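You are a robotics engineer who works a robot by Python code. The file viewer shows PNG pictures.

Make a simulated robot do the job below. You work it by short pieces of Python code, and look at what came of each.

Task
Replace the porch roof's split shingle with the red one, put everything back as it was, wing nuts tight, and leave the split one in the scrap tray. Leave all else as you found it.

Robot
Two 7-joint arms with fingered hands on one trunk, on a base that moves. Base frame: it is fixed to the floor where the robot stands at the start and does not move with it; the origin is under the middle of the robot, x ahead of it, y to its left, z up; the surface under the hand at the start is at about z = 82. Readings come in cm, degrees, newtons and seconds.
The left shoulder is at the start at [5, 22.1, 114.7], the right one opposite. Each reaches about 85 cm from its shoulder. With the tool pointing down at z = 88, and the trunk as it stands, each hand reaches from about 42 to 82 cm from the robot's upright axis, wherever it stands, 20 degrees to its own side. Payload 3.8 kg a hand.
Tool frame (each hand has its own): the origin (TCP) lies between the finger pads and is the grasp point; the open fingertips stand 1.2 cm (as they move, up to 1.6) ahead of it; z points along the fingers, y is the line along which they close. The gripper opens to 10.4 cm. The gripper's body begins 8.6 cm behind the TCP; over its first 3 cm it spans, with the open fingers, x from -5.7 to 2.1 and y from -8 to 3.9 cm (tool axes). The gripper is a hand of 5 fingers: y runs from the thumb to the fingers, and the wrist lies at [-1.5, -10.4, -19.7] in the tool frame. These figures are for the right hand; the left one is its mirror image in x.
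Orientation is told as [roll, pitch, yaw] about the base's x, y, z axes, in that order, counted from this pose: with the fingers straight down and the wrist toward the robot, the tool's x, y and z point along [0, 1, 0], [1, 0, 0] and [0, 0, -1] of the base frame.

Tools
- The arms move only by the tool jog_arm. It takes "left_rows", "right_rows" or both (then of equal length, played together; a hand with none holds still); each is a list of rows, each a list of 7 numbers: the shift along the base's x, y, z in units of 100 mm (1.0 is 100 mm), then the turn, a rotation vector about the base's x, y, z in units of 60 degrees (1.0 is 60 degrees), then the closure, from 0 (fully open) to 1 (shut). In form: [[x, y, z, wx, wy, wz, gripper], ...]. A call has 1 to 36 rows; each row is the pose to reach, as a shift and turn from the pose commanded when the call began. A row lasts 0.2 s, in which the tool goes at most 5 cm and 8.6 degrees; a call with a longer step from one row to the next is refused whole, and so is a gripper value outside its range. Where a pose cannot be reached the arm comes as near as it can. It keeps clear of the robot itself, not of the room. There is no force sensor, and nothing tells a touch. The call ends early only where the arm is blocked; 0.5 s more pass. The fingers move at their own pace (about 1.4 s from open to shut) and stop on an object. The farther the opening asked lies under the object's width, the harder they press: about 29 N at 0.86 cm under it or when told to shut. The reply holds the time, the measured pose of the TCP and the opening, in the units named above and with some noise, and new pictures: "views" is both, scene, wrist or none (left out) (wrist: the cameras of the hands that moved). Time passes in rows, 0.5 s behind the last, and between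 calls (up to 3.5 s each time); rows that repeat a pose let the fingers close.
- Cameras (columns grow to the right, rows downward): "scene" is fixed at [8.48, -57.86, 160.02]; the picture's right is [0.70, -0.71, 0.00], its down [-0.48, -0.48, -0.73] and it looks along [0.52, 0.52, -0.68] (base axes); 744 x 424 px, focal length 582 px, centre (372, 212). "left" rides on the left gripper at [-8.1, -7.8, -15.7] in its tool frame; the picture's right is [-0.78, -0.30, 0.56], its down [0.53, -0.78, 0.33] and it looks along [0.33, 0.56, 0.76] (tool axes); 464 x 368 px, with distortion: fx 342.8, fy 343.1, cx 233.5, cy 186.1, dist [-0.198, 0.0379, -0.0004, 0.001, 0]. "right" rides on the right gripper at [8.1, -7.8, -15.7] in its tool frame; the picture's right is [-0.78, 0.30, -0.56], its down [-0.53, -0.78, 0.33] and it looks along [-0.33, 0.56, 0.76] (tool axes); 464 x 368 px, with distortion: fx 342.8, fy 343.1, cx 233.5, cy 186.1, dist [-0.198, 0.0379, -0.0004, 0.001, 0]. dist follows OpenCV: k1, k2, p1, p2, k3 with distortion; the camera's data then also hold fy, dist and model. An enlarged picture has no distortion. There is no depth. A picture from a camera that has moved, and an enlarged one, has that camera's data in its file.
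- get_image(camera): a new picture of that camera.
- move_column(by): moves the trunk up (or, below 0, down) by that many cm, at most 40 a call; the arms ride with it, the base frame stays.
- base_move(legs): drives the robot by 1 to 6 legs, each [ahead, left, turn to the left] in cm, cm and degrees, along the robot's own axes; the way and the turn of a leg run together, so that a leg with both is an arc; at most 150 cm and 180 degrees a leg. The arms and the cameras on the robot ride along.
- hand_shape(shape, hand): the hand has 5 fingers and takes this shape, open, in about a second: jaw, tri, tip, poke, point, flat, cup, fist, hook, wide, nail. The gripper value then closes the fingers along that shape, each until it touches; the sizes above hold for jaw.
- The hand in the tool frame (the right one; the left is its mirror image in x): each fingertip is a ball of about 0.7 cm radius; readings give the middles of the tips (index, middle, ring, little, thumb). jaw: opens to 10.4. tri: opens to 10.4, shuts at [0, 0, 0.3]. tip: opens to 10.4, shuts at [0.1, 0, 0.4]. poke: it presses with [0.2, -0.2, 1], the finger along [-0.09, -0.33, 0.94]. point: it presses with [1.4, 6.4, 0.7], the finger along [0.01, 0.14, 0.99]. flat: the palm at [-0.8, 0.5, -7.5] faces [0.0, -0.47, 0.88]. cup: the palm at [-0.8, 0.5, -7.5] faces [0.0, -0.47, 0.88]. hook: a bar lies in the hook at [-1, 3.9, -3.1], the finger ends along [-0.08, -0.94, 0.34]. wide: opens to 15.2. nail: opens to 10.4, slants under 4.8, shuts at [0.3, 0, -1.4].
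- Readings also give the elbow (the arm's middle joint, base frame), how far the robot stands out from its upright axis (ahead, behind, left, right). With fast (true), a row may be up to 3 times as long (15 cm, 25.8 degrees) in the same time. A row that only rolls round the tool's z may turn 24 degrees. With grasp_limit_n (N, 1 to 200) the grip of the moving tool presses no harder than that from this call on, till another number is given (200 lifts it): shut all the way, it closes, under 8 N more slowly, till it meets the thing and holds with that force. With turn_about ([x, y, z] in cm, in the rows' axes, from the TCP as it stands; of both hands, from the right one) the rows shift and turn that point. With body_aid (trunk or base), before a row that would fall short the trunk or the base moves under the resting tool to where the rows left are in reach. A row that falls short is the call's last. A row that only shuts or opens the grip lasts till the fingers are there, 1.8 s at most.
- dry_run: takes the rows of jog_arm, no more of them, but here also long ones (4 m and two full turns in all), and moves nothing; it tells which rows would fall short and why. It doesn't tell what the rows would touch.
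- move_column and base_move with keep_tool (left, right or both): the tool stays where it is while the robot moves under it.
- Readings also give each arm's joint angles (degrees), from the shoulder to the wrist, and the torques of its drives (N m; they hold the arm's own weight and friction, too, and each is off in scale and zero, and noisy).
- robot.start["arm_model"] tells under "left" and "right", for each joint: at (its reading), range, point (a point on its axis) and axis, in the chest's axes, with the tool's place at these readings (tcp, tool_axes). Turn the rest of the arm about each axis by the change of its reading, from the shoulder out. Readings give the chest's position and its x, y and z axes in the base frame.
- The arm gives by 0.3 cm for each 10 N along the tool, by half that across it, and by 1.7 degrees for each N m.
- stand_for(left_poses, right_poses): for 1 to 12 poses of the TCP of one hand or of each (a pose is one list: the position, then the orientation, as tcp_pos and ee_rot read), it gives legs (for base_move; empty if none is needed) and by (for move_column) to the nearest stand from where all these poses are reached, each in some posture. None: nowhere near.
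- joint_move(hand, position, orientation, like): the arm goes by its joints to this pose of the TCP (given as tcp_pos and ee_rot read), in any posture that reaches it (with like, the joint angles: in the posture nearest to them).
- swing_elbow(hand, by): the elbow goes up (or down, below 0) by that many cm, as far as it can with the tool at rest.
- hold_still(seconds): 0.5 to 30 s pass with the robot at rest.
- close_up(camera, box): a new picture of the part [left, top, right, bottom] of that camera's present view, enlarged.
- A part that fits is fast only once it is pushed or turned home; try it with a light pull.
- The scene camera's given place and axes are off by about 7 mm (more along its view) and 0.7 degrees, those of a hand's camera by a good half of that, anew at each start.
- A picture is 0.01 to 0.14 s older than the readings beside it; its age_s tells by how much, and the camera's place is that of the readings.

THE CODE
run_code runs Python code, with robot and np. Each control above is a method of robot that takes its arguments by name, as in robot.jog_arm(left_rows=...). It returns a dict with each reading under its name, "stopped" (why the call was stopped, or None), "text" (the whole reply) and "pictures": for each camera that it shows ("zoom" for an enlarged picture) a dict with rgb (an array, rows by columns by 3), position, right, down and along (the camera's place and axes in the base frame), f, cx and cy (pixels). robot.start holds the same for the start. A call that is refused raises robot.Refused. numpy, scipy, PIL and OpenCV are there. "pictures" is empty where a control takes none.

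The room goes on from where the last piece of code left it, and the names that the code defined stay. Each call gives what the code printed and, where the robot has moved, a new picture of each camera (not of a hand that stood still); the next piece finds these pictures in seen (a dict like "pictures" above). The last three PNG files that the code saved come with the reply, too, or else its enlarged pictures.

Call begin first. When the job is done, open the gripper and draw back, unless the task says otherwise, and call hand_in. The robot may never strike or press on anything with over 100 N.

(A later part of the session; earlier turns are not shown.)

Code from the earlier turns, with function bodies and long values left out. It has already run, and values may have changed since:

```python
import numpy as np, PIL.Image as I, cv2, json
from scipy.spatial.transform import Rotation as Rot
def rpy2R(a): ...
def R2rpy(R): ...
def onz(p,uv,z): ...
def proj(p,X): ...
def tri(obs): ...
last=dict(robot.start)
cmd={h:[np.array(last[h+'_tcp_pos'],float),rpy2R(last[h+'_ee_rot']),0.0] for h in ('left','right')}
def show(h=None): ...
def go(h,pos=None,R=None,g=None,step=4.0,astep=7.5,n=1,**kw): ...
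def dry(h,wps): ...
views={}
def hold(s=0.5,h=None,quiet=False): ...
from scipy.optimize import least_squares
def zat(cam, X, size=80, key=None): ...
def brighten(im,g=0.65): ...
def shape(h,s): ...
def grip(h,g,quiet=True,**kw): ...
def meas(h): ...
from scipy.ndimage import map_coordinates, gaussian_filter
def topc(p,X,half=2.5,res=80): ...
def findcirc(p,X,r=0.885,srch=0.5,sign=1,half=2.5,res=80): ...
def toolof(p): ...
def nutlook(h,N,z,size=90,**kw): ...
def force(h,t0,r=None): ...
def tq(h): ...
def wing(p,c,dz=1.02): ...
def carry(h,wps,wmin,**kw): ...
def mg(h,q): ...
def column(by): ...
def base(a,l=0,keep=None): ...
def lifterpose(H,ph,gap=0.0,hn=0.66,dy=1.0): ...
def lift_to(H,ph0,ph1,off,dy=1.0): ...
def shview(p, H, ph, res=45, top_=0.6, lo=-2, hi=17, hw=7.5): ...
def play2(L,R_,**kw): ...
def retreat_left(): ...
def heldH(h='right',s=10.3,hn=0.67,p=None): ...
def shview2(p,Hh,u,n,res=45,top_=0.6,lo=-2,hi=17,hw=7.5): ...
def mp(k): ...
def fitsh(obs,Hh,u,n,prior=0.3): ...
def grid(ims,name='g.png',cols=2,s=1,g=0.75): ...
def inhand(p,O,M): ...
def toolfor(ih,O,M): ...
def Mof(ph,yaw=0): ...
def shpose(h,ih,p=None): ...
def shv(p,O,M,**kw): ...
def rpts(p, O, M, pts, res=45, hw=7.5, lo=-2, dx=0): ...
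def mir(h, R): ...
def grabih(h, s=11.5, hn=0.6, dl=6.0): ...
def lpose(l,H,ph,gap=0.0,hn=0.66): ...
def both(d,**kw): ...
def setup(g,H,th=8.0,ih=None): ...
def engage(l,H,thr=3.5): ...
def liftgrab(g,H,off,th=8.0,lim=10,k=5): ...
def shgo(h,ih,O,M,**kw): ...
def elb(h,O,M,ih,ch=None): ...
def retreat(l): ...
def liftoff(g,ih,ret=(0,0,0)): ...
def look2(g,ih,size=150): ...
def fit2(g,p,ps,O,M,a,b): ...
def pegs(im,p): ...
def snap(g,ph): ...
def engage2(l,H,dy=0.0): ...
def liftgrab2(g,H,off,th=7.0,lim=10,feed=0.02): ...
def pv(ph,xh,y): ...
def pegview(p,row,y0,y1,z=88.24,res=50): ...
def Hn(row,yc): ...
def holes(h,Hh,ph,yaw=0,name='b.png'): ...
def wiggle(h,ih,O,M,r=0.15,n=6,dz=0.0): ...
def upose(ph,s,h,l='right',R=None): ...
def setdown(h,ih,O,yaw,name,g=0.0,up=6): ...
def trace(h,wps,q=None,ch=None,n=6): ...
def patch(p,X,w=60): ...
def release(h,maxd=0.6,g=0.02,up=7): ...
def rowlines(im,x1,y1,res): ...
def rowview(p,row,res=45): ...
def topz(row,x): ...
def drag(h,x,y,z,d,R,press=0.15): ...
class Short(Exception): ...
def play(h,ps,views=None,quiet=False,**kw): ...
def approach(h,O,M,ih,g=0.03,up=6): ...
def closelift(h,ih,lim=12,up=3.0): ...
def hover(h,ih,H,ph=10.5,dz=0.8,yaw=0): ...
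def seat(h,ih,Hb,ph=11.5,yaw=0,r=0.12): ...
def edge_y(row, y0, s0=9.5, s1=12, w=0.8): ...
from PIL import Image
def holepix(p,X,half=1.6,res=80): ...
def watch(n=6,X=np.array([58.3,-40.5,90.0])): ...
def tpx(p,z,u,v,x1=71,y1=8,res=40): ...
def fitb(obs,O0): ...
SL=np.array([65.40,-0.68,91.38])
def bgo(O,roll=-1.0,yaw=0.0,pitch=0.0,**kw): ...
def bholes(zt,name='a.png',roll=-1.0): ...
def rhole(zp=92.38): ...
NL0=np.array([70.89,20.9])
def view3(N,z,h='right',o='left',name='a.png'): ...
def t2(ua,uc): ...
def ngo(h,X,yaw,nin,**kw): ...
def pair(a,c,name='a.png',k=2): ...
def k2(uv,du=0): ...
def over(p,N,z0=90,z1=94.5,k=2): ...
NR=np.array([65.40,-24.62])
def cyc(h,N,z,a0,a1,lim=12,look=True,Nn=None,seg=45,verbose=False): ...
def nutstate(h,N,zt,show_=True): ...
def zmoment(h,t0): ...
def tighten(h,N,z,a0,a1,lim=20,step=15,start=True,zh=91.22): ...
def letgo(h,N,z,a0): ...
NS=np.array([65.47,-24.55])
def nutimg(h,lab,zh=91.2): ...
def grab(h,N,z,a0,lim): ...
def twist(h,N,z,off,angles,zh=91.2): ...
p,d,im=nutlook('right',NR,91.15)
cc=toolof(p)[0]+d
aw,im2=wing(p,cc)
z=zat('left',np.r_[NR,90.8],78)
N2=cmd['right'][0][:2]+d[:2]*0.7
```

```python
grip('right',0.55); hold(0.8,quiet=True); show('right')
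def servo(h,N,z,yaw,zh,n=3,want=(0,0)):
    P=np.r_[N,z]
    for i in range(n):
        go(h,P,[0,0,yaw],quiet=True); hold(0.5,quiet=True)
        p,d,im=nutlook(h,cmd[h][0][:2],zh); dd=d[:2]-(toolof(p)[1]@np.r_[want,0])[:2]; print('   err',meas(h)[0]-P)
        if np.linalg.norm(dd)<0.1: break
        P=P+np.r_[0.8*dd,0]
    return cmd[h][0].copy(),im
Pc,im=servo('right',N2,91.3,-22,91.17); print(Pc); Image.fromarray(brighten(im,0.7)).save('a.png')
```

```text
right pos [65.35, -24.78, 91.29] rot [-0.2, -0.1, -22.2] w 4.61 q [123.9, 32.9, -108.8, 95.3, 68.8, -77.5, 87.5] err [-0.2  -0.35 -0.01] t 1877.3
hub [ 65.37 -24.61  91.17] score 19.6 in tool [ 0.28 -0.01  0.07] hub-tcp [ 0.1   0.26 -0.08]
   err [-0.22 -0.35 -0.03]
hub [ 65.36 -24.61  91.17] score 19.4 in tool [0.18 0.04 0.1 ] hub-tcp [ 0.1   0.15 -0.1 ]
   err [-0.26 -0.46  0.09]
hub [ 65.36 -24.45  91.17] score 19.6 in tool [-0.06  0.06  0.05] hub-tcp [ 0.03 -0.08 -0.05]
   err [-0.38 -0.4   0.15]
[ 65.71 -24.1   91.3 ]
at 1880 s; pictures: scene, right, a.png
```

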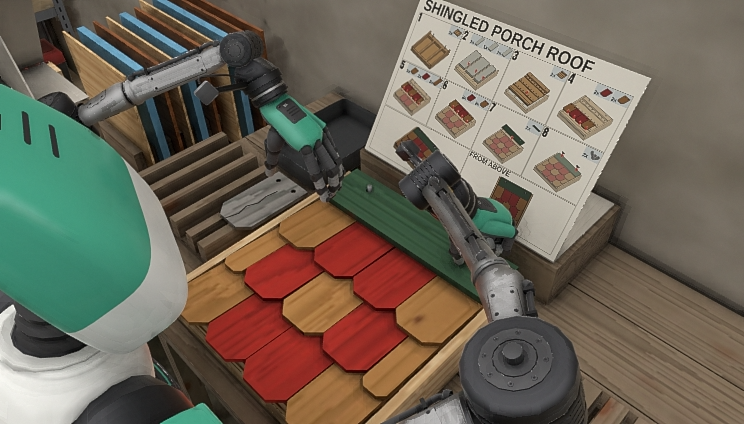

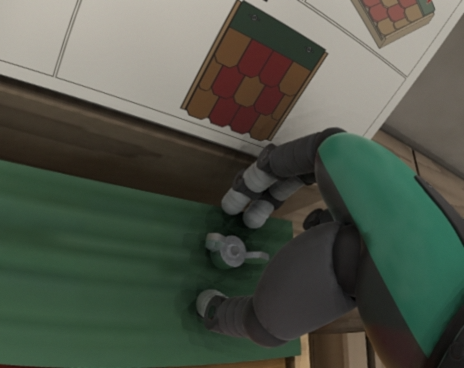

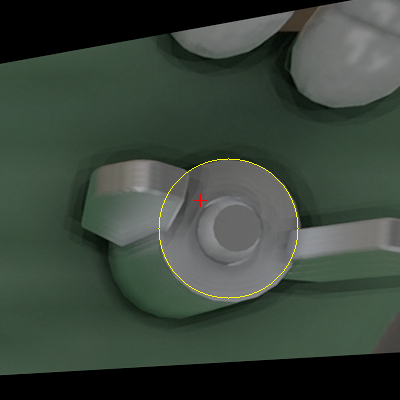

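```python
def sync2(h,n=5):
    Ps=[];Rs=[]
    for i in range(n): hold(0.5,quiet=True); P_,R_=meas(h); Ps.append(P_); Rs.append(R_)
    cmd[h][0]=np.mean(Ps,0); cmd[h][1]=Rot.from_matrix(np.array(Rs)).mean().as_matrix(); print('sync',cmd[h][0],R2rpy(cmd[h][1]),np.std(Ps,0))
sync2('right')
N2=cmd['right'][0][:2]+[0.03,-0.05]; z2=91.33
go('right',np.r_[N2,z2],[0,0,-22],quiet=True)
grip('right',1.0,grasp_limit_n=20); hold(0.6,quiet=True); hold(0.6,quiet=True)
a_end=twist('right',N2,z2,[0,0],[-22,-28,-34,-40,-46,-52])
```

```text
sync [ 65.35 -24.48  91.47] [ -0.22  -0.14 -22.1 ] [0.02 0.01 0.01]
-22 yaw err 0.1 e [-0.22  0.13  0.  ] [ 0.78  1.47  0.17 -0.93  1.39  0.31  0.07 -0.86  0.34] 1.45 tq [-1.95  0.28  0.14]
-28 yaw err 0.3 e [-0.26  0.16  0.02] [ 0.76  1.4   0.14 -0.93  1.39  0.31 -0.01 -0.99  0.34] 1.16 tq [-1.74 -0.04  0.1 ]
-34 yaw err 0.7 e [-0.05  0.32 -0.04] [ 0.76  1.4   0.14 -0.97  1.33  0.38 -0.17 -0.92  0.29] 1.16 tq [-1.89 -0.11  0.2 ]
-40 yaw err 0.7 e [-0.16  0.47 -0.05] [ 0.76  1.4   0.14 -1.01  1.38  0.4  -0.31 -0.97  0.27] 1.22 tq [-1.43 -0.5   0.08]
-46 yaw err 0.7 e [-0.03  0.45  0.02] [ 0.76  1.4   0.14 -1.01  1.38  0.4  -0.43 -0.92  0.36] 1.22 tq [-1.32 -0.84  0.13]
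-52 yaw err 0.5 e [-0.    0.44  0.  ] [ 0.59  1.36  0.27 -0.99  1.51  0.42 -0.38 -0.97  0.22] 1.3 tq [-0.77 -0.69  0.2 ]
at 1890 s; pictures: scene, right, a.png
```

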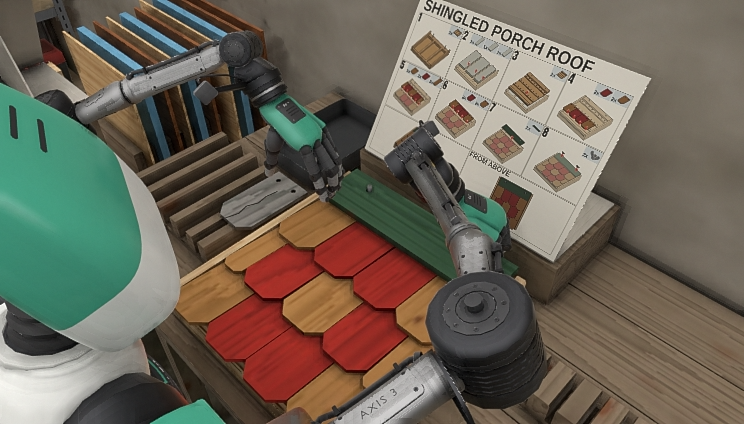

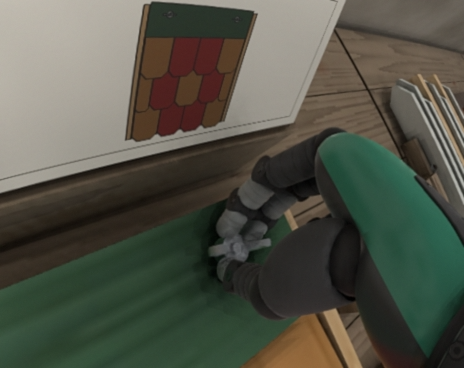

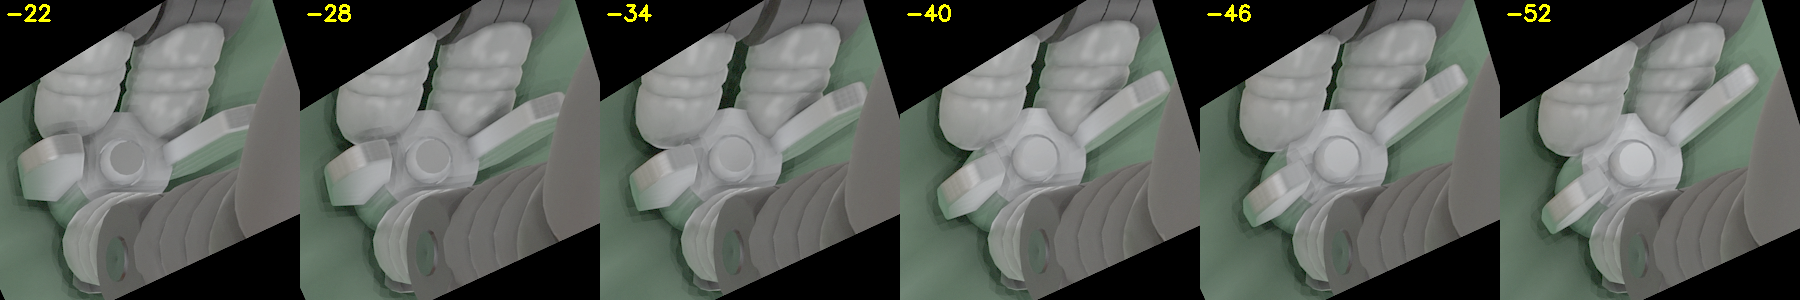

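```python
go('right',np.r_[N2+[0,0.2],z2],[0,0,-42],quiet=True)
grip('right',0.55); hold(0.8,quiet=True); print(last['right_fingertips'],meas('right')[0]-cmd['right'][0])
go('right',np.r_[NS,94.5],[0,0,-42],step=1.0,quiet=True); go('right',np.r_[NS,94.5],[0,0,30],quiet=True); go('right',np.r_[NS,94.5],[0,0,88],quiet=True)
aw,zt=nutstate('right',NR,91.17); print(meas('right')[0]-cmd['right'][0])
for k in ('n1','n2','n3','n4','s0','s1'): print(k,views[k]['cam'] if 'cam' in views[k] else None,views[k]['rgb'].shape,views[k]['position'])
grid([brighten(views[k]['rgb'],0.7) for k in ('n1','n2','n3','n4')],'b.png',cols=2)
```

```text
[[0.93, 3.61, 0.41], [-0.79, 2.9, 0.46], [-2.48, -0.72, -5.61], [-3.6, -0.79, -6.18], [0.05, -3.54, 0.31]] [0.24 0.08 0.03]
hub [ 65.44 -24.72  91.17] score 20.1 in tool [ 0.05 -0.2   2.75] hub-tcp [-0.06 -0.19 -2.75]
wing -17.0 scene hub [ 65.4  -24.62  91.2 ] 18.4
[ 0.    0.1  -0.38]
n1 right (374, 464, 3) [ 50.68 -24.17 120.24]
n2 right (374, 464, 3) [ 52.38 -36.09 115.97]
n3 left (374, 464, 3) [ 50.7   -0.22 119.69]
n4 left (374, 464, 3) [ 52.63  12.03 115.71]
s0 scene (1246, 2014, 3) [  8.84 -57.1  159.22]
s1 scene (831, 1346, 3) [  8.85 -57.12 159.21]
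at 1900 s; pictures: scene, right, a.png, b.png
```

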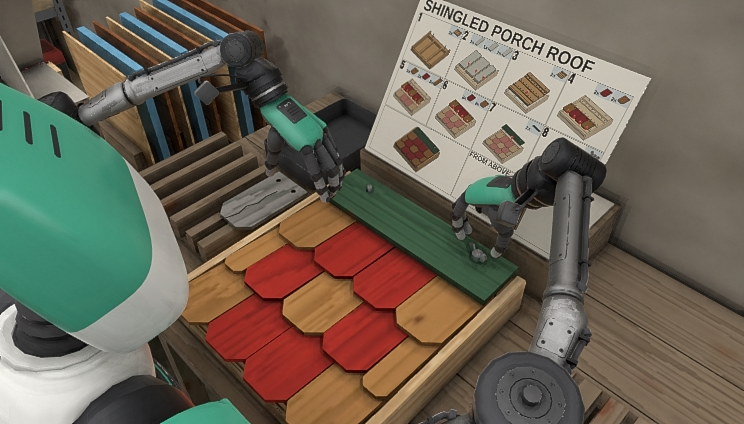

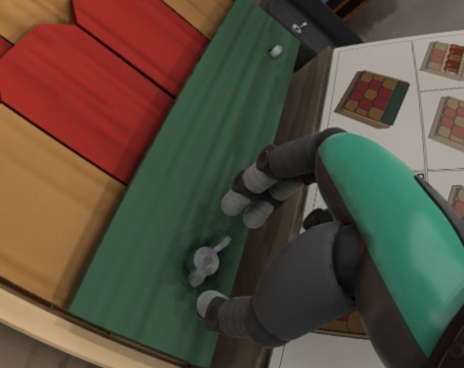

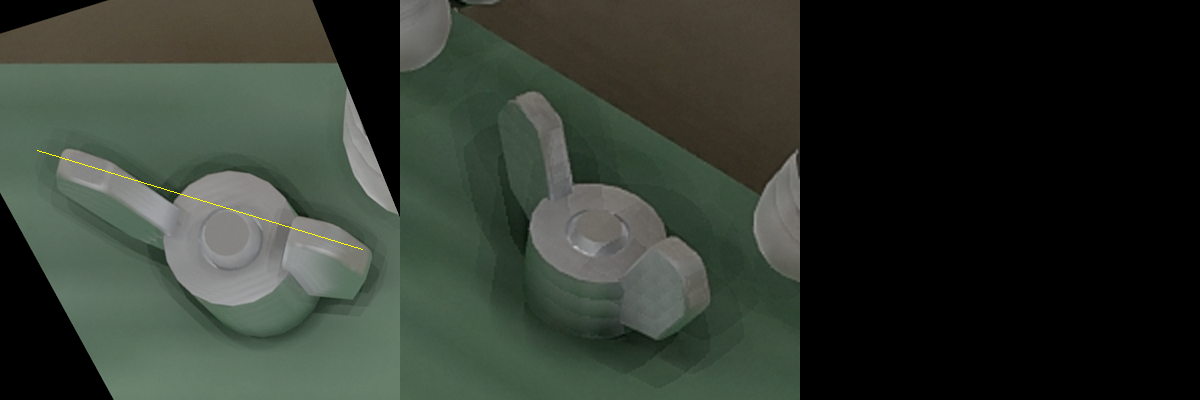

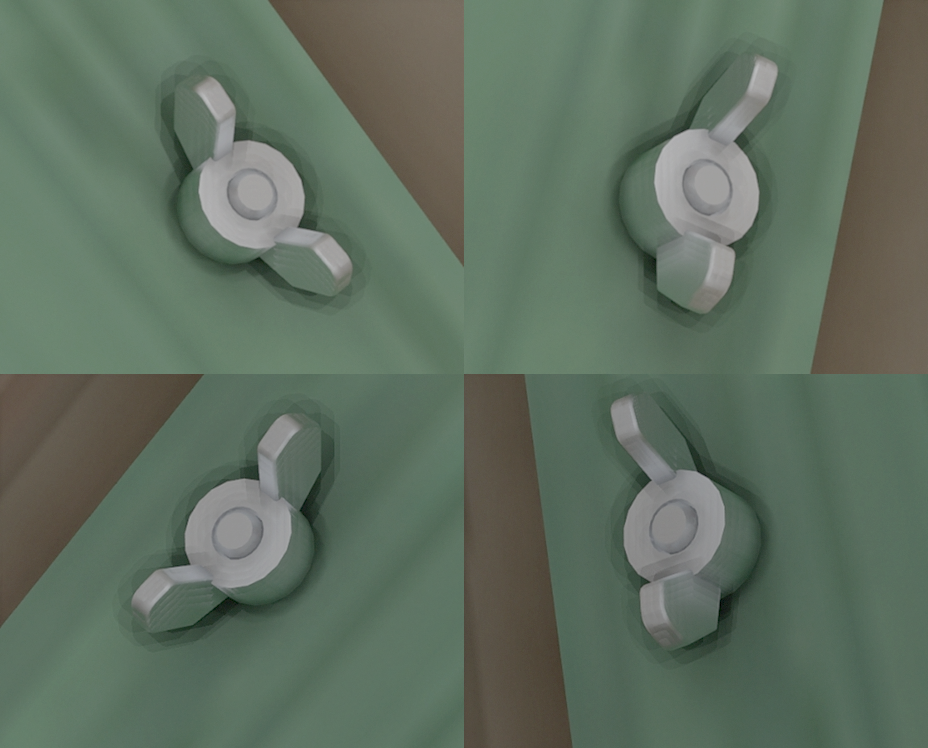

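```python
def fitcirc(g,c,r,res,w=0.07,sign=None):
    t=np.linspace(0,2*np.pi,90,endpoint=False); c=np.array(c,float)
    for it in range(3):
        rr=np.linspace(r-w,r+w,29)*res; pts=[];wt=[]
        for a in t:
            v=map_coordinates(g,[c[1]+rr*np.sin(a),c[0]+rr*np.cos(a)],order=1); dv=np.gradient(v); dv=np.abs(dv) if sign is None else -sign*dv; k=dv.argmax()
            pts.append([c[0]+rr[k]*np.cos(a),c[1]+rr[k]*np.sin(a)]); wt.append(dv[k])
        pts=np.array(pts); wt=np.array(wt); wt=np.clip(wt/np.percentile(wt,70),0,1)
        s=least_squares(lambda x:(np.linalg.norm(pts-x[:2],axis=1)-x[2])*wt,np.r_[c,r*res],loss='cauchy',f_scale=1.0); c=s.x[:2]; r=s.x[2]/res
    return c,r
def protr(p,X):
    c,s,_=findcirc(p,np.array(X,float),srch=1.2,half=3); res=200; im=topc(p,c,1.3,res); g=gaussian_filter(im.astype(float).mean(2),2.0); c0=1.3*res
    ch,rh=fitcirc(g,(c0,c0),0.87,res,sign=1)
    o=np.array(p['position']); tn=(c[:2]-o[:2])/(o[2]-c[2]); sh=np.array([-tn[1],-tn[0]])
    cs,rs=fitcirc(g,ch+sh*0.15*res,0.3,res,w=0.045)
    hgt=((cs-ch)@sh)/(sh@sh)/res; im=brighten(im,0.7).copy()
    for cc,r in ((ch,rh),(cs,rs)): cv2.circle(im,(int(round(cc[0]*16)),int(round(cc[1]*16))),int(r*res*16),(255,255,0),1,cv2.LINE_AA,4)
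    print('hub',c,'r',round(rh,3),'stud r',round(rs,3),'protrusion',round(hgt,3),'across',round(np.cross(sh,cs-ch)/np.linalg.norm(sh)/res,3)); return im
ims=[]
for k,y in (('n1',-24.3),('n2',-24.3),('n3',-0.3),('n4',-0.3)):
    pp=views[k]; X=onz(pp,(pp['rgb'].shape[1]/2+(20 if k=='n1' else 5 if k=='n2' else -10),pp['rgb'].shape[0]/2-(0 if k in('n1','n2') else 30)),91.2); ims.append(protr(pp,X))
pn=zat('right',np.r_[NR,91.17],90); ims.append(protr(pn,np.r_[NR,91.17]))
grid(ims,'a.png',cols=3)
```

```text
hub [ 64.74 -24.61  91.2 ] r 0.89 stud r 0.3 protrusion 0.136 across -0.0
hub [ 64.75 -24.53  91.2 ] r 0.893 stud r 0.301 protrusion 0.13 across 0.001
hub [65.38 -0.45 91.2 ] r 0.89 stud r 0.303 protrusion 0.14 across -0.0
hub [65.43 -0.48 91.2 ] r 0.888 stud r 0.302 protrusion 0.13 across -0.006
hub [ 65.44 -24.72  91.17] r 0.887 stud r 0.295 protrusion 0.14 across -0.0
at 1900 s; pictures: a.png
```

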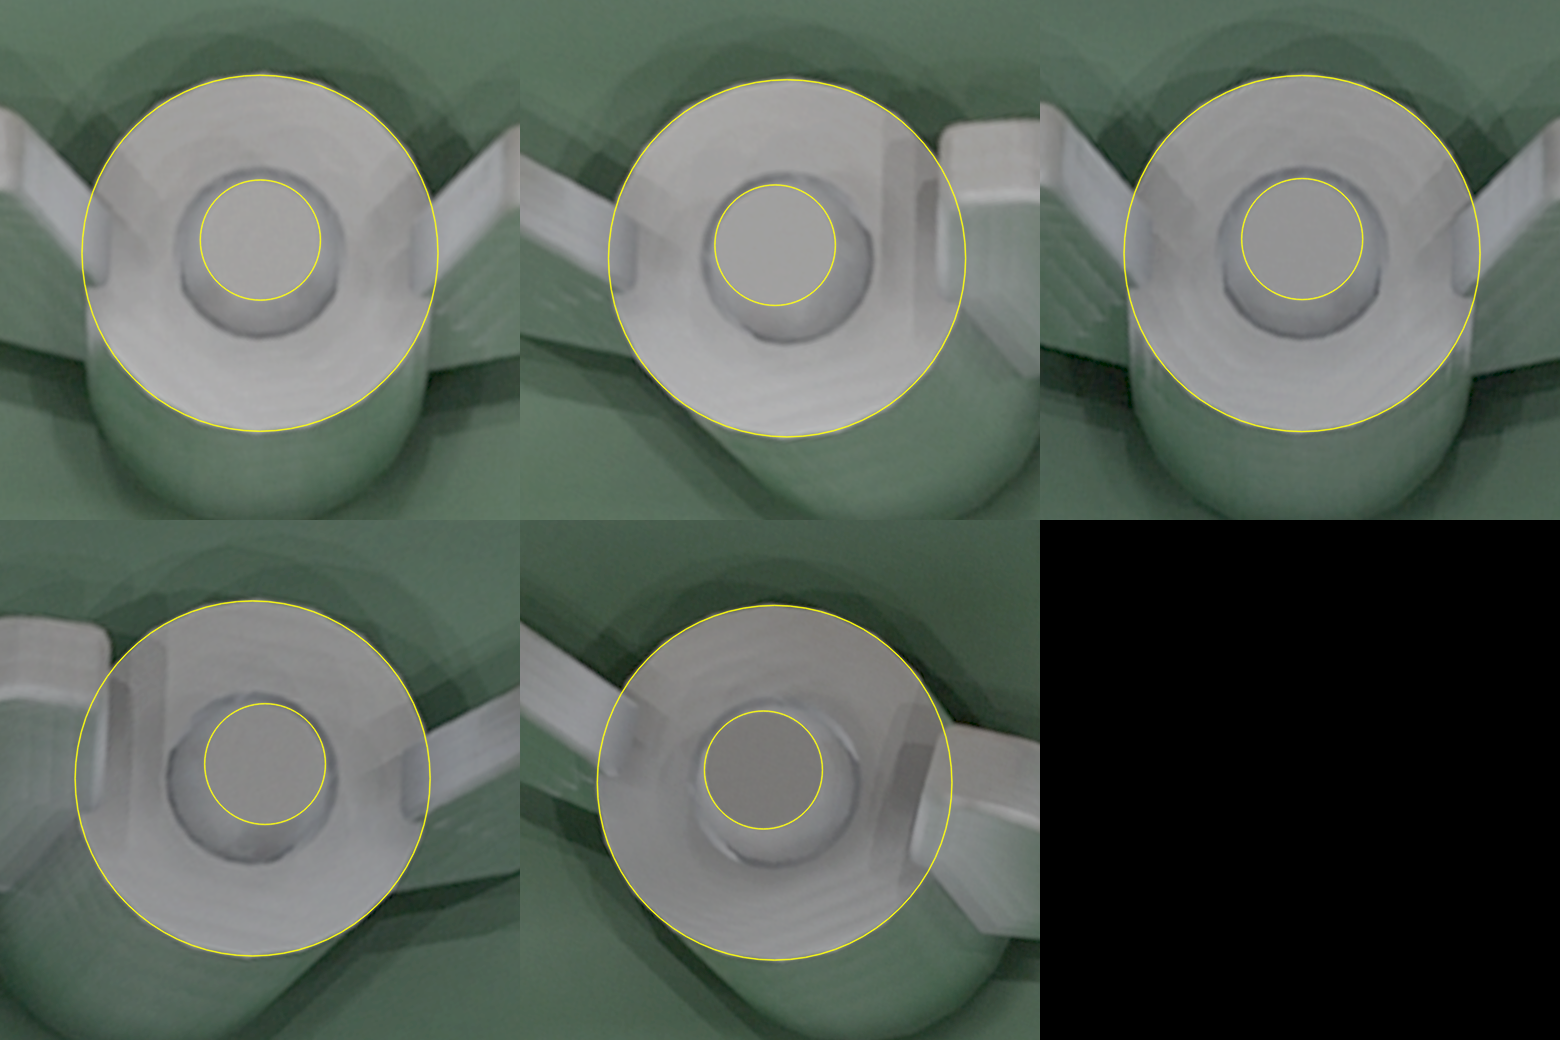

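```python
go('right',[60,-34,101],[0,0,70],quiet=True); sync2('right',4); sync2('left',4)
go('left',[60,14,101],[0,0,-45],quiet=True)
shape('left','tri'); hold(0.5,quiet=True)
print(dry('left',[(np.r_[NL0,95],[0,0,-29]),(np.r_[NL0,83.45],[0,0,-29])]))
go('left',np.r_[NL0,96],[0,0,-29],g=0.55,quiet=True); go('left',np.r_[NL0,88.5],step=2,quiet=True); hold(0.6,quiet=True)
print(last['left_fingertips'],last['left_grip_width'],last['left_elbow'])
p,d,im=nutlook('left',NL0,83.5); c=toolof(p)[0]+d; a,im2=wing(p,c); print('wing',a)
grid([brighten(p['rgb'],0.7),brighten(im,0.7),brighten(im2,0.7)],'a.png',cols=3)
```

```text
sync [ 59.98 -33.89 100.49] [ 0.02 -0.02 70.2 ] [0.02 0.01 0.02]
sync [52.26  2.68 98.35] [ -5.1  -0.4 -78.2] [0. 0. 0.]
every row is in reach
left fingertips at the last pose, as now bent (base frame): [[75.5, 17.4, 83.3], [76.4, 19.0, 83.2], [71.3, 23.6, 89.1], [71.9, 24.7, 89.8], [65.6, 23.9, 83.4]]
[[-0.9, 3.09, 0.4], [0.92, 3.09, 0.46], [2.48, -0.74, -5.49], [3.61, -0.79, -6.21], [0.01, -3.14, 0.33]] 4.65 [30.04, 31.2, 104.5]
hub [70.75 20.96 83.5 ] score 22.3 in tool [0.05 0.12 5.17] hub-tcp [ 0.11  0.   -5.18]
wing -28.0
at 1912 s; pictures: scene, right, left, a.png
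```

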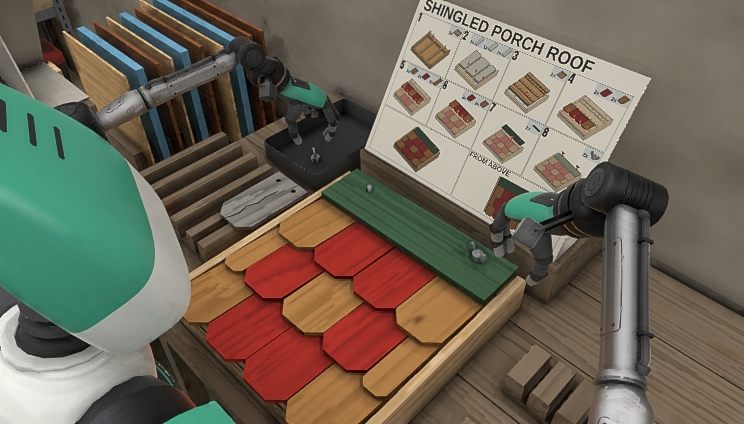

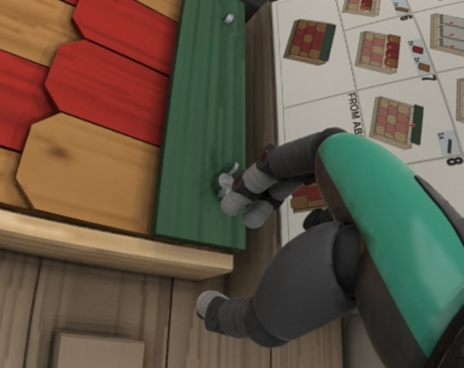

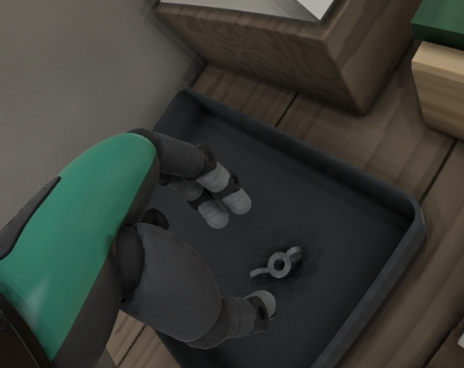

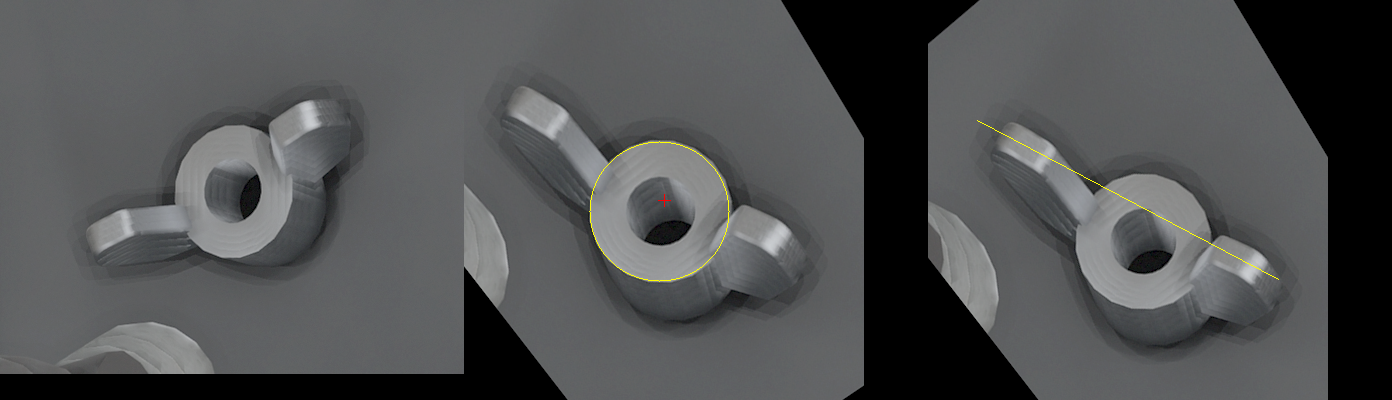

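```python
NL0=np.array([70.95,20.92])
go('left',np.r_[NL0,84.7],[0,0,-28],step=1.0,quiet=True); t0=tq('left')
for z in (84.1,83.8,83.55):
    go('left',np.r_[NL0,z],quiet=True); F=force('left',t0); print(z,F,meas('left')[0])
    if F[2]<-3: break
hold(0.5,quiet=True)
p,d,im=nutlook('left',NL0,83.5); c=toolof(p)[0]+d; a,im2=wing(p,c); print('wing',a)
zs=zat('scene',c,62); cs,s,im3=findcirc(zs,c,srch=0.6); print(tri([(p,proj(p,c)[0]),(zs,proj(zs,cs)[0])]),s)
grid([brighten(p['rgb'],0.7),brighten(im,0.7),brighten(im3,0.7)],'a.png',cols=3)
```

```text
84.1 [ 0.4  -0.31  0.69] [70.95 21.15 84.28]
83.8 [ 1.59 -0.98 -0.95] [70.94 21.13 83.94]
83.55 [ 0.92 -0.06 -0.22] [70.99 21.15 83.75]
hub [70.81 20.86 83.5 ] score 19.7 in tool [-0.15 -0.01  0.15] hub-tcp [-0.07 -0.13 -0.15]
wing -28.0
(array([70.83, 20.85, 83.51]), [0.02, 0.02]) 21.071637582066813
at 1916 s; pictures: scene, left, a.png
```

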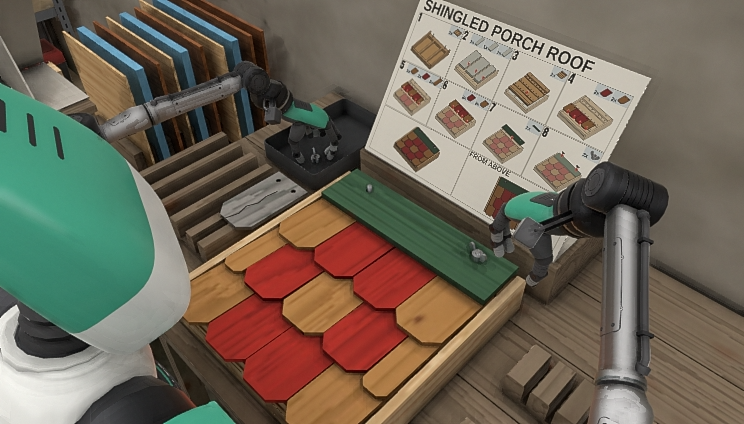

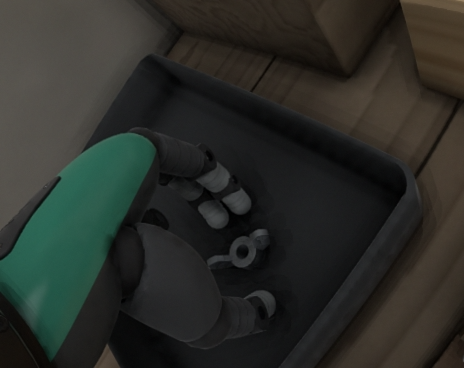

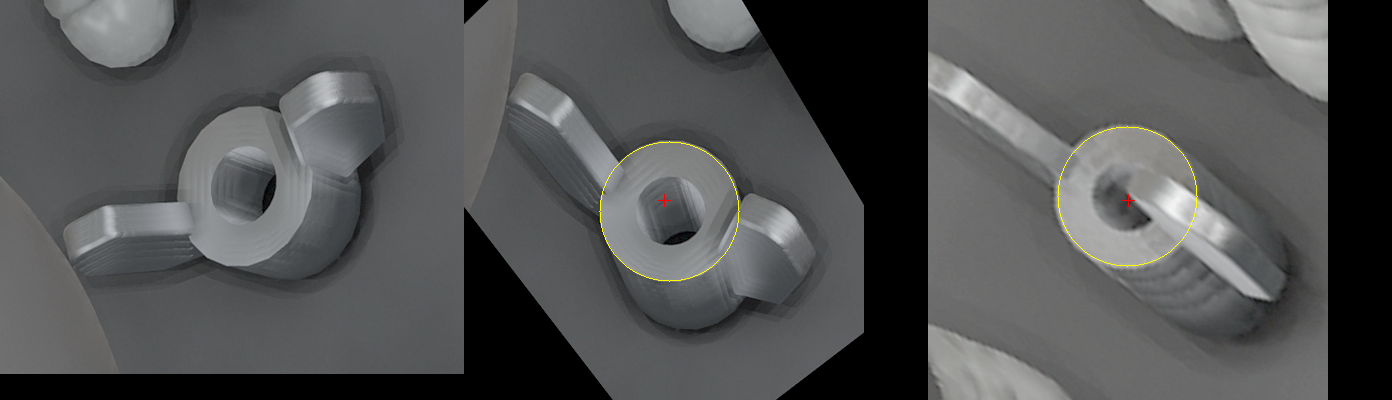

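```python
go('left',cmd['left'][0]+[-0.06,-0.12,-0.03],quiet=True)
r=play('left',[(cmd['left'][0],cmd['left'][1],1.0)]*8,quiet=True,grasp_limit_n=6); hold(0.6,quiet=True); print(last['left_grip_width'],last['left_fingertips'])
if not 0.6<last['left_grip_width']<1.8: raise Short('no hold')
p1=zat('left',meas('left')[0],90)
go('left',cmd['left'][0]+[0,0,0.8],step=0.4,quiet=True); go('left',cmd['left'][0]+[0,0,1.5],step=0.8,quiet=True); hold(0.8,quiet=True); print(last['left_grip_width'],last['left_fingertips'])
p=zat('left',meas('left')[0],90); zs=zat('scene',meas('left')[0],62)
grid([brighten(p1['rgb'],0.7),brighten(p['rgb'],0.7),brighten(zs['rgb'],0.7)],'a.png',cols=3)
```

```text
0.64 [[-0.93, 0.58, 0.43], [0.86, 1.19, 0.39], [2.6, -0.54, -6.45], [3.67, -0.56, -6.89], [0.01, -1.39, 0.29]]
0.64 [[-0.93, 0.58, 0.43], [0.86, 1.19, 0.39], [2.6, -0.54, -6.45], [3.74, -0.61, -7.07], [0.01, -1.39, 0.29]]
at 1923 s; pictures: scene, left, a.png
```

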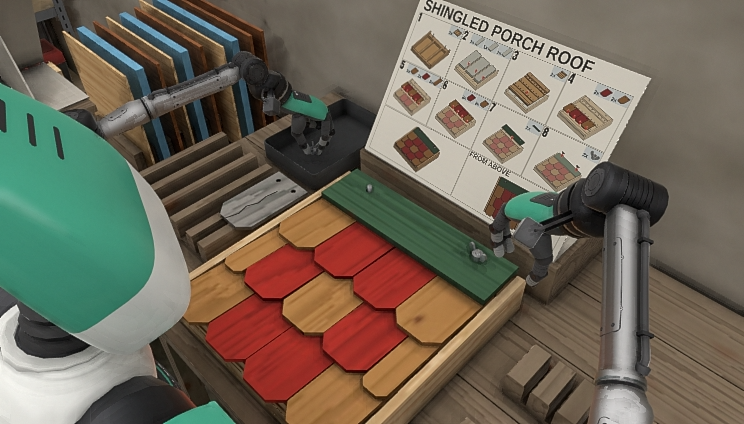

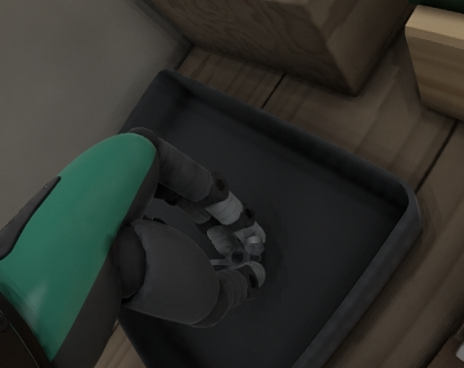

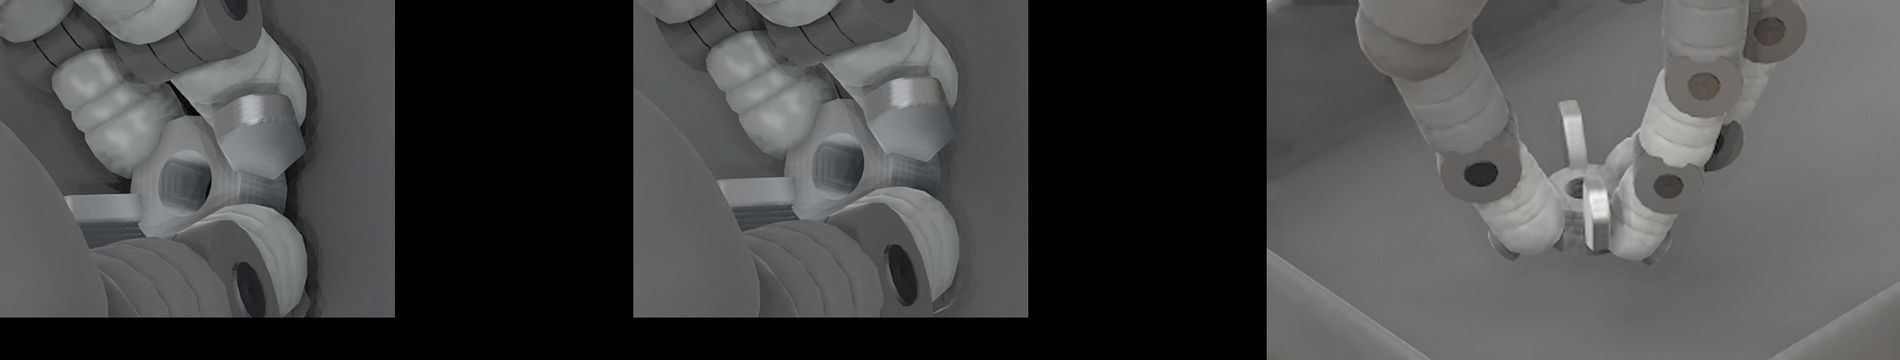

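```python
carry('left',[([70.9,20.8,95.5],None),([66,10,96],rpy2R([0,0,-35])),(np.r_[SL[:2],96],rpy2R([0,0,-40])),(np.r_[SL[:2],93.7],None)],0.4,step=2.5)
hold(0.8,quiet=True); print(last['left_fingertips'],last['left_grip_width'])
def pair2(a,c,N,circ,name='a.png'):
    A=over(a,N,circ); C=over(c,N,circ)[:,300:1200]; H_=max(A.shape[0],C.shape[0]); out=np.zeros((H_,A.shape[1]+C.shape[1],3),np.uint8); out[:A.shape[0],:A.shape[1]]=A; out[:C.shape[0],A.shape[1]:]=C; Image.fromarray(out).save(name)
a=zat('left',np.r_[SL[:2],92.8],78); c=zat('scene',np.r_[SL[:2],92.6],55); print(toolof(a)[0])
pair2(a,c,SL[:2],[(90,0.4),(91.38,0.3),(93.55,0.42)])
```

```text
carried [65.33 -0.63 93.83] [0.1, -0.1, -40.3] 0.61
[[-0.88, 0.54, 0.51], [0.92, 1.1, 0.33], [2.6, -0.54, -6.45], [3.74, -0.61, -7.07], [-0.02, -1.43, 0.19]] 0.61
[65.2  -0.59 93.72]
at 1929 s; pictures: scene, left, a.png
```

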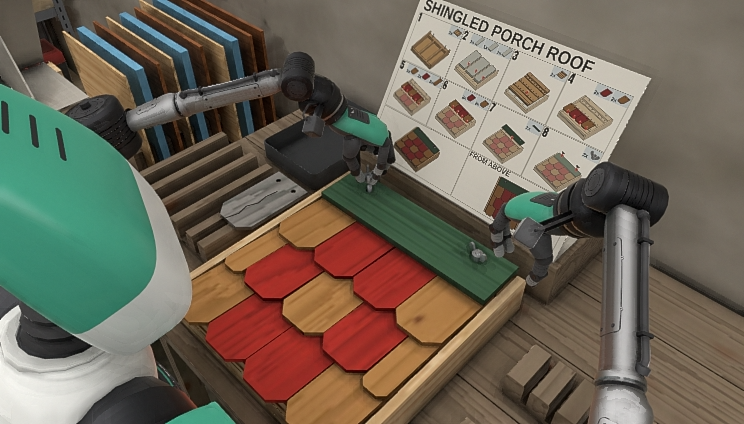

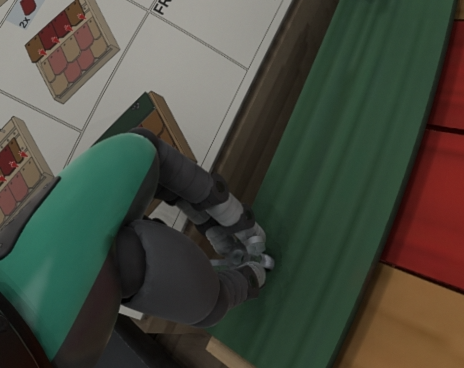

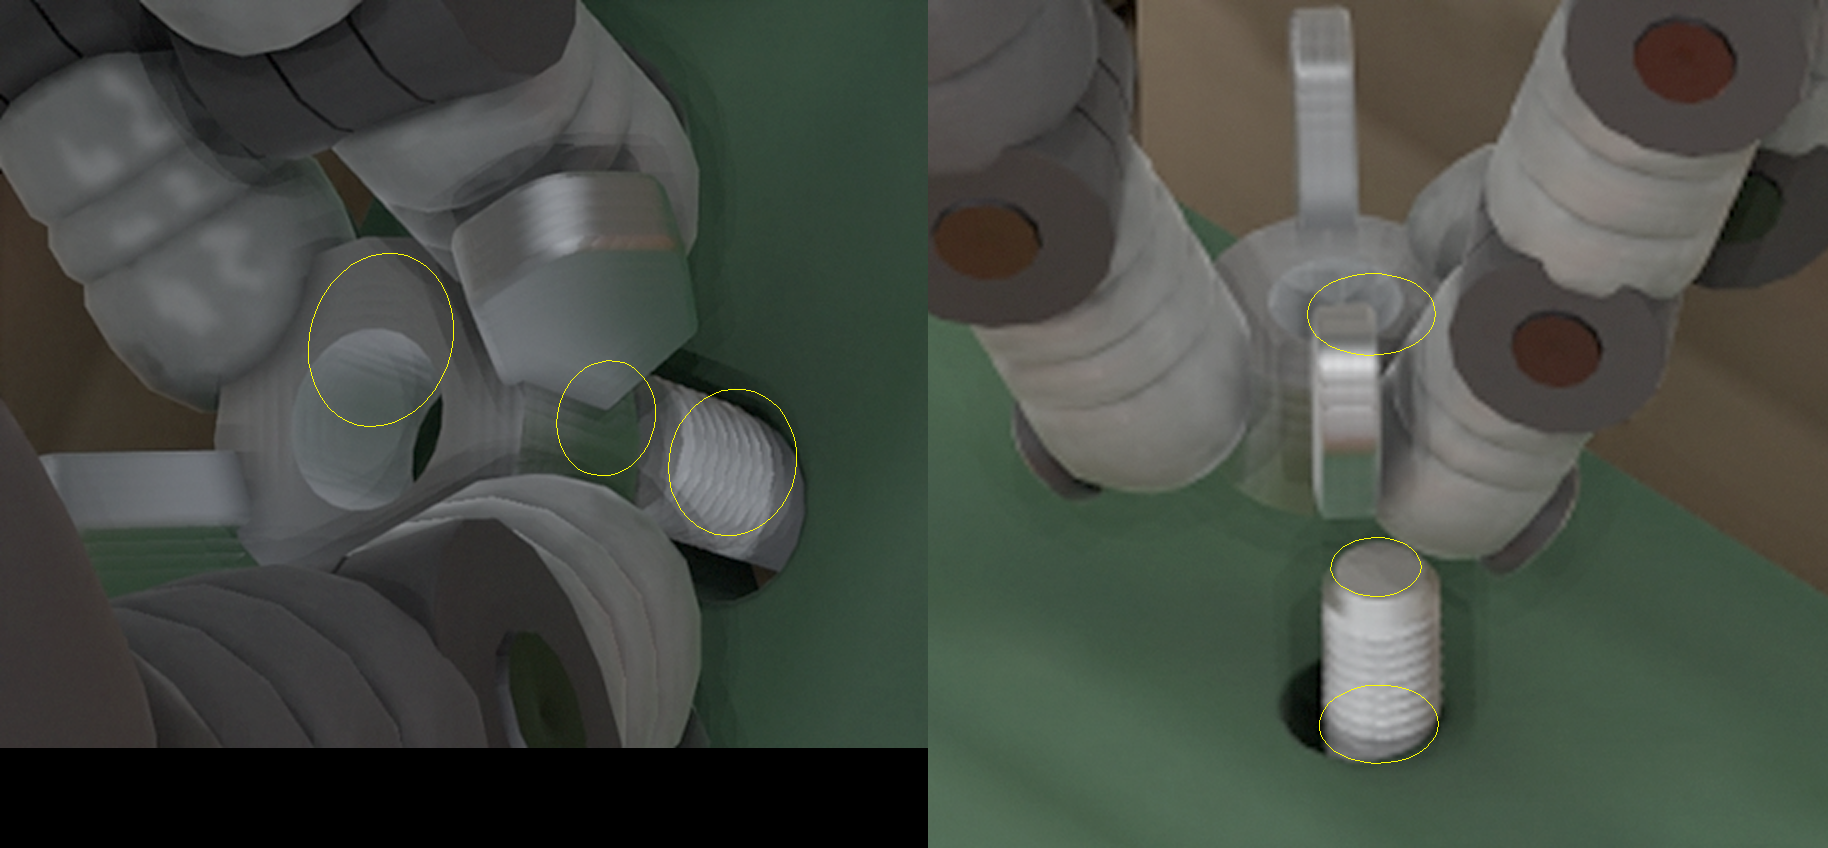

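```python
def sc(uv): return ((uv[0]-928+300+0.5)/2-0.5,(uv[1]+0.5)/2-0.5)
Hh_,e=tri([(a,k2((368,419))),(c,sc((1335,299)))]); print(Hh_,e)
W1,e=tri([(a,k2((570,212))),(c,sc((1347,366)))]); print(W1,e)
print('stud hand',onz(a,k2((733,478)),90.0),'stud scene',onz(c,sc((1380,569)),91.38))
for z in (93.4,93.55,93.7): print(z,onz(a,k2((368,419)),z),onz(c,sc((1335,299)),z))
```

```text
[65.4  -0.31 93.43] [0.04, 0.04]
[64.19 -1.64 94.35] [0.03, 0.03]
stud hand [65.35 -0.6  90.  ] stud scene [65.4  -0.72 91.38]
93.4 [65.38 -0.3  93.4 ] [65.48 -0.27 93.4 ]
93.55 [65.27 -0.31 93.55] [65.35 -0.4  93.55]
93.7 [65.17 -0.33 93.7 ] [65.22 -0.53 93.7 ]
at 1929 s; pictures: none, as the robot has not moved
```

```python
Pn=cmd['left'][0]+[0.07,-0.30,0]
go('left',Pn+[0,0,-0.65],step=0.3,quiet=True); hold(0.6,quiet=True)
a=zat('left',np.r_[SL[:2],92.4],78); c=zat('scene',np.r_[SL[:2],92.2],55); print(toolof(a)[0],meas('left')[0]-cmd['left'][0])
pair2(a,c,[65.40,-0.72],[(90,0.4),(91.38,0.3),(92.9,0.42)])
```

```text
[65.41 -1.01 93.28] [-0.23  0.02  0.25]
at 1930 s; pictures: scene, left, a.png
```

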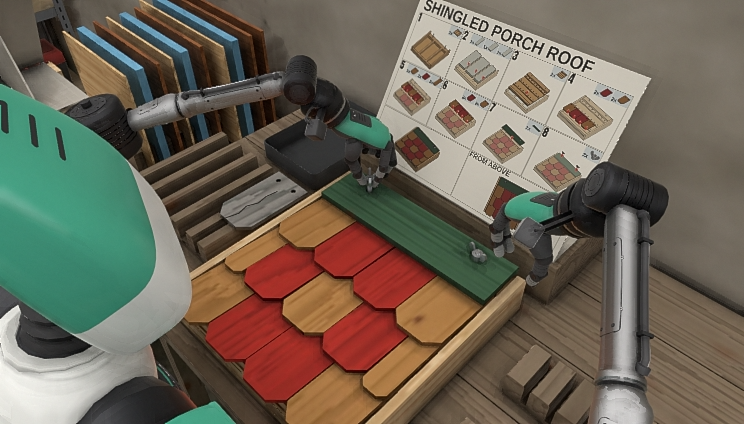

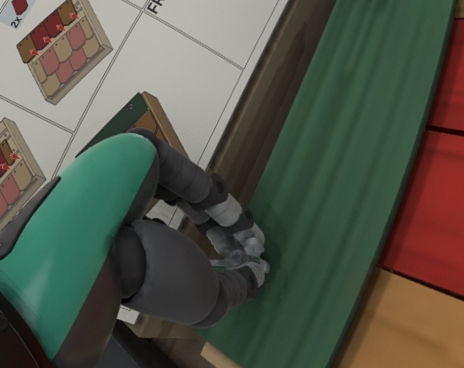

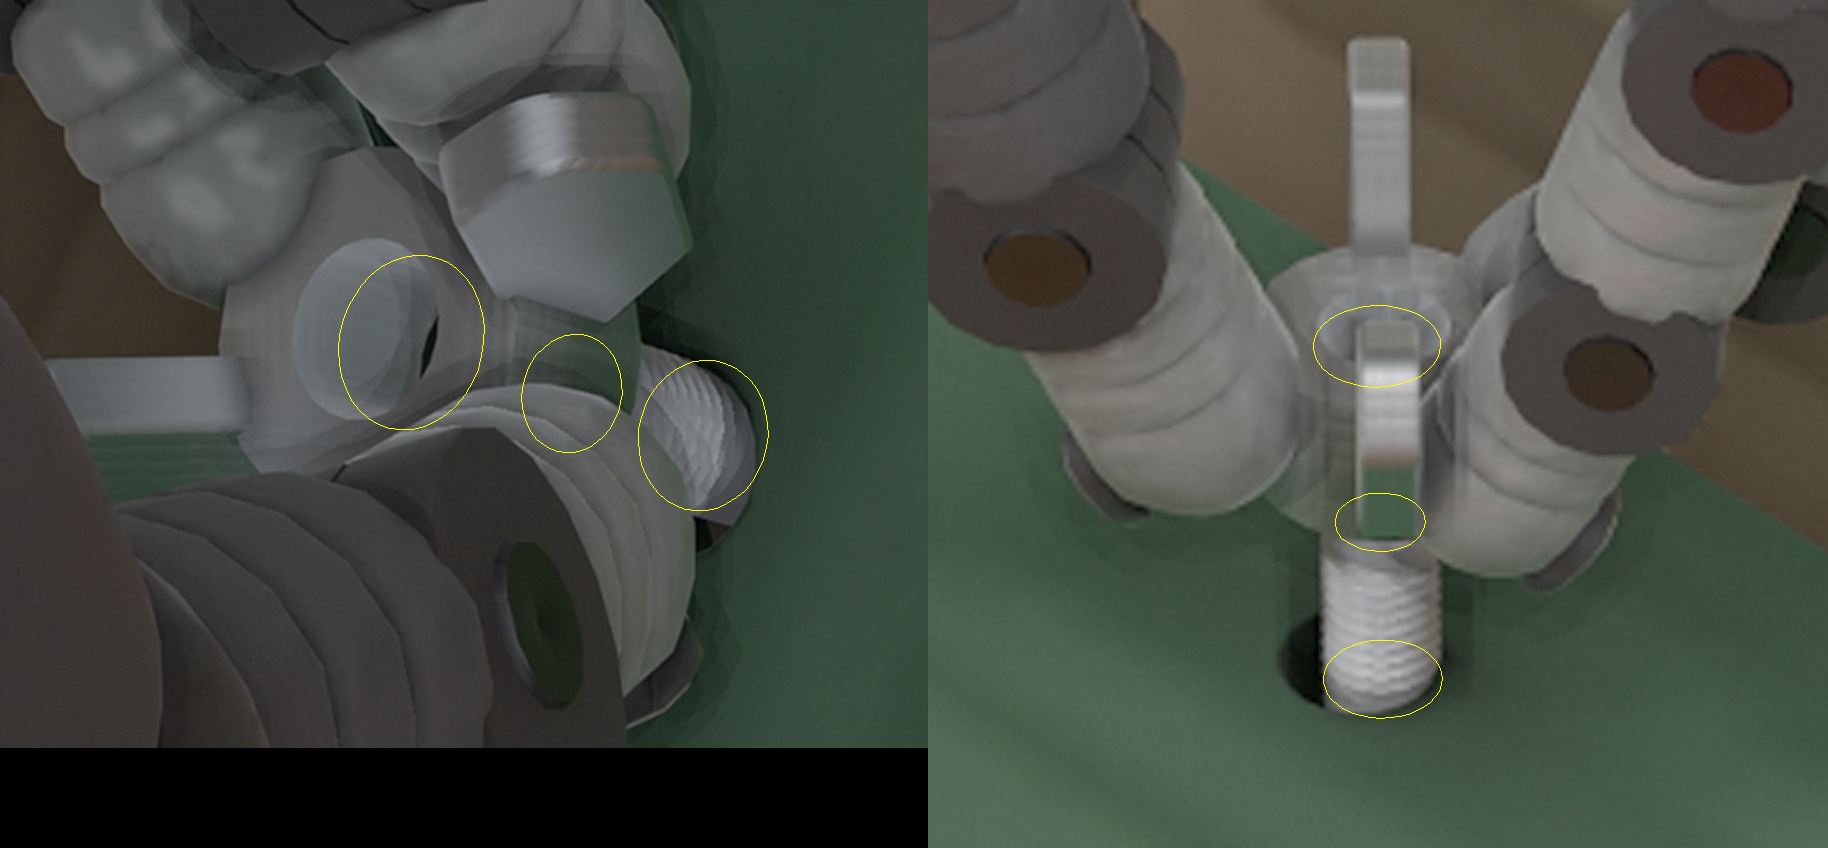

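```python
Pn=Pn+[-0.03,0.04,0]
go('left',Pn+[0,0,-0.8],quiet=True); t0=tq('left')
for dz in (1.0,1.2,1.4,1.6,1.8,1.95,2.1,2.25):
    go('left',Pn+[0,0,-dz],n=2,quiet=True); F=force('left',t0); print(dz,F,meas('left')[0]-cmd['left'][0],np.array(last['left_fingertips'])[[0,1,4]].ravel(),last['left_grip_width'])
    if F[2]<-2.3: break
a=zat('left',np.r_[SL[:2],91.8],78); c=zat('scene',np.r_[SL[:2],91.6],55); print(cmd['left'][0])
pair2(a,c,[65.40,-0.72],[(90,0.4),(91.72,0.42)])
```

```text
1.0 [-0.45 -0.58 -0.21] [-0.05  0.03  0.23] [-0.8   0.56  0.37  0.9   1.16  0.35 -0.02 -1.43  0.19] 0.71
1.2 [-0.08  0.57 -0.12] [-0.05  0.12  0.11] [-0.89  0.6   0.48  0.9   1.16  0.35 -0.02 -1.43  0.19] 0.63
1.4 [ 0.7  -0.74 -0.77] [-0.1   0.14  0.03] [-0.89  0.6   0.48  0.9   1.16  0.35 -0.02 -1.43  0.19] 0.63
1.6 [-0.5   0.19 -0.63] [-0.15  0.15  0.19] [-0.89  0.6   0.48  0.9   1.16  0.35 -0.02 -1.43  0.19] 0.64
1.8 [-0.06  0.4   0.04] [0.   0.18 0.21] [-0.89  0.6   0.48  0.96  1.1   0.36 -0.13 -1.45  0.3 ] 0.67
1.95 [-1.78  1.84  0.97] [-0.11  0.17 -0.04] [-0.94  0.7   0.39  0.92  1.24  0.39 -0.15 -1.34  0.32] 0.7
2.1 [-1.91  1.31 -2.31] [-0.2   0.18  0.25] [-0.89  0.74  0.58  0.92  1.24  0.39 -0.08 -1.42  0.29] 0.48
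[65.44 -0.94 91.6 ]
at 1936 s; pictures: scene, left, a.png
```

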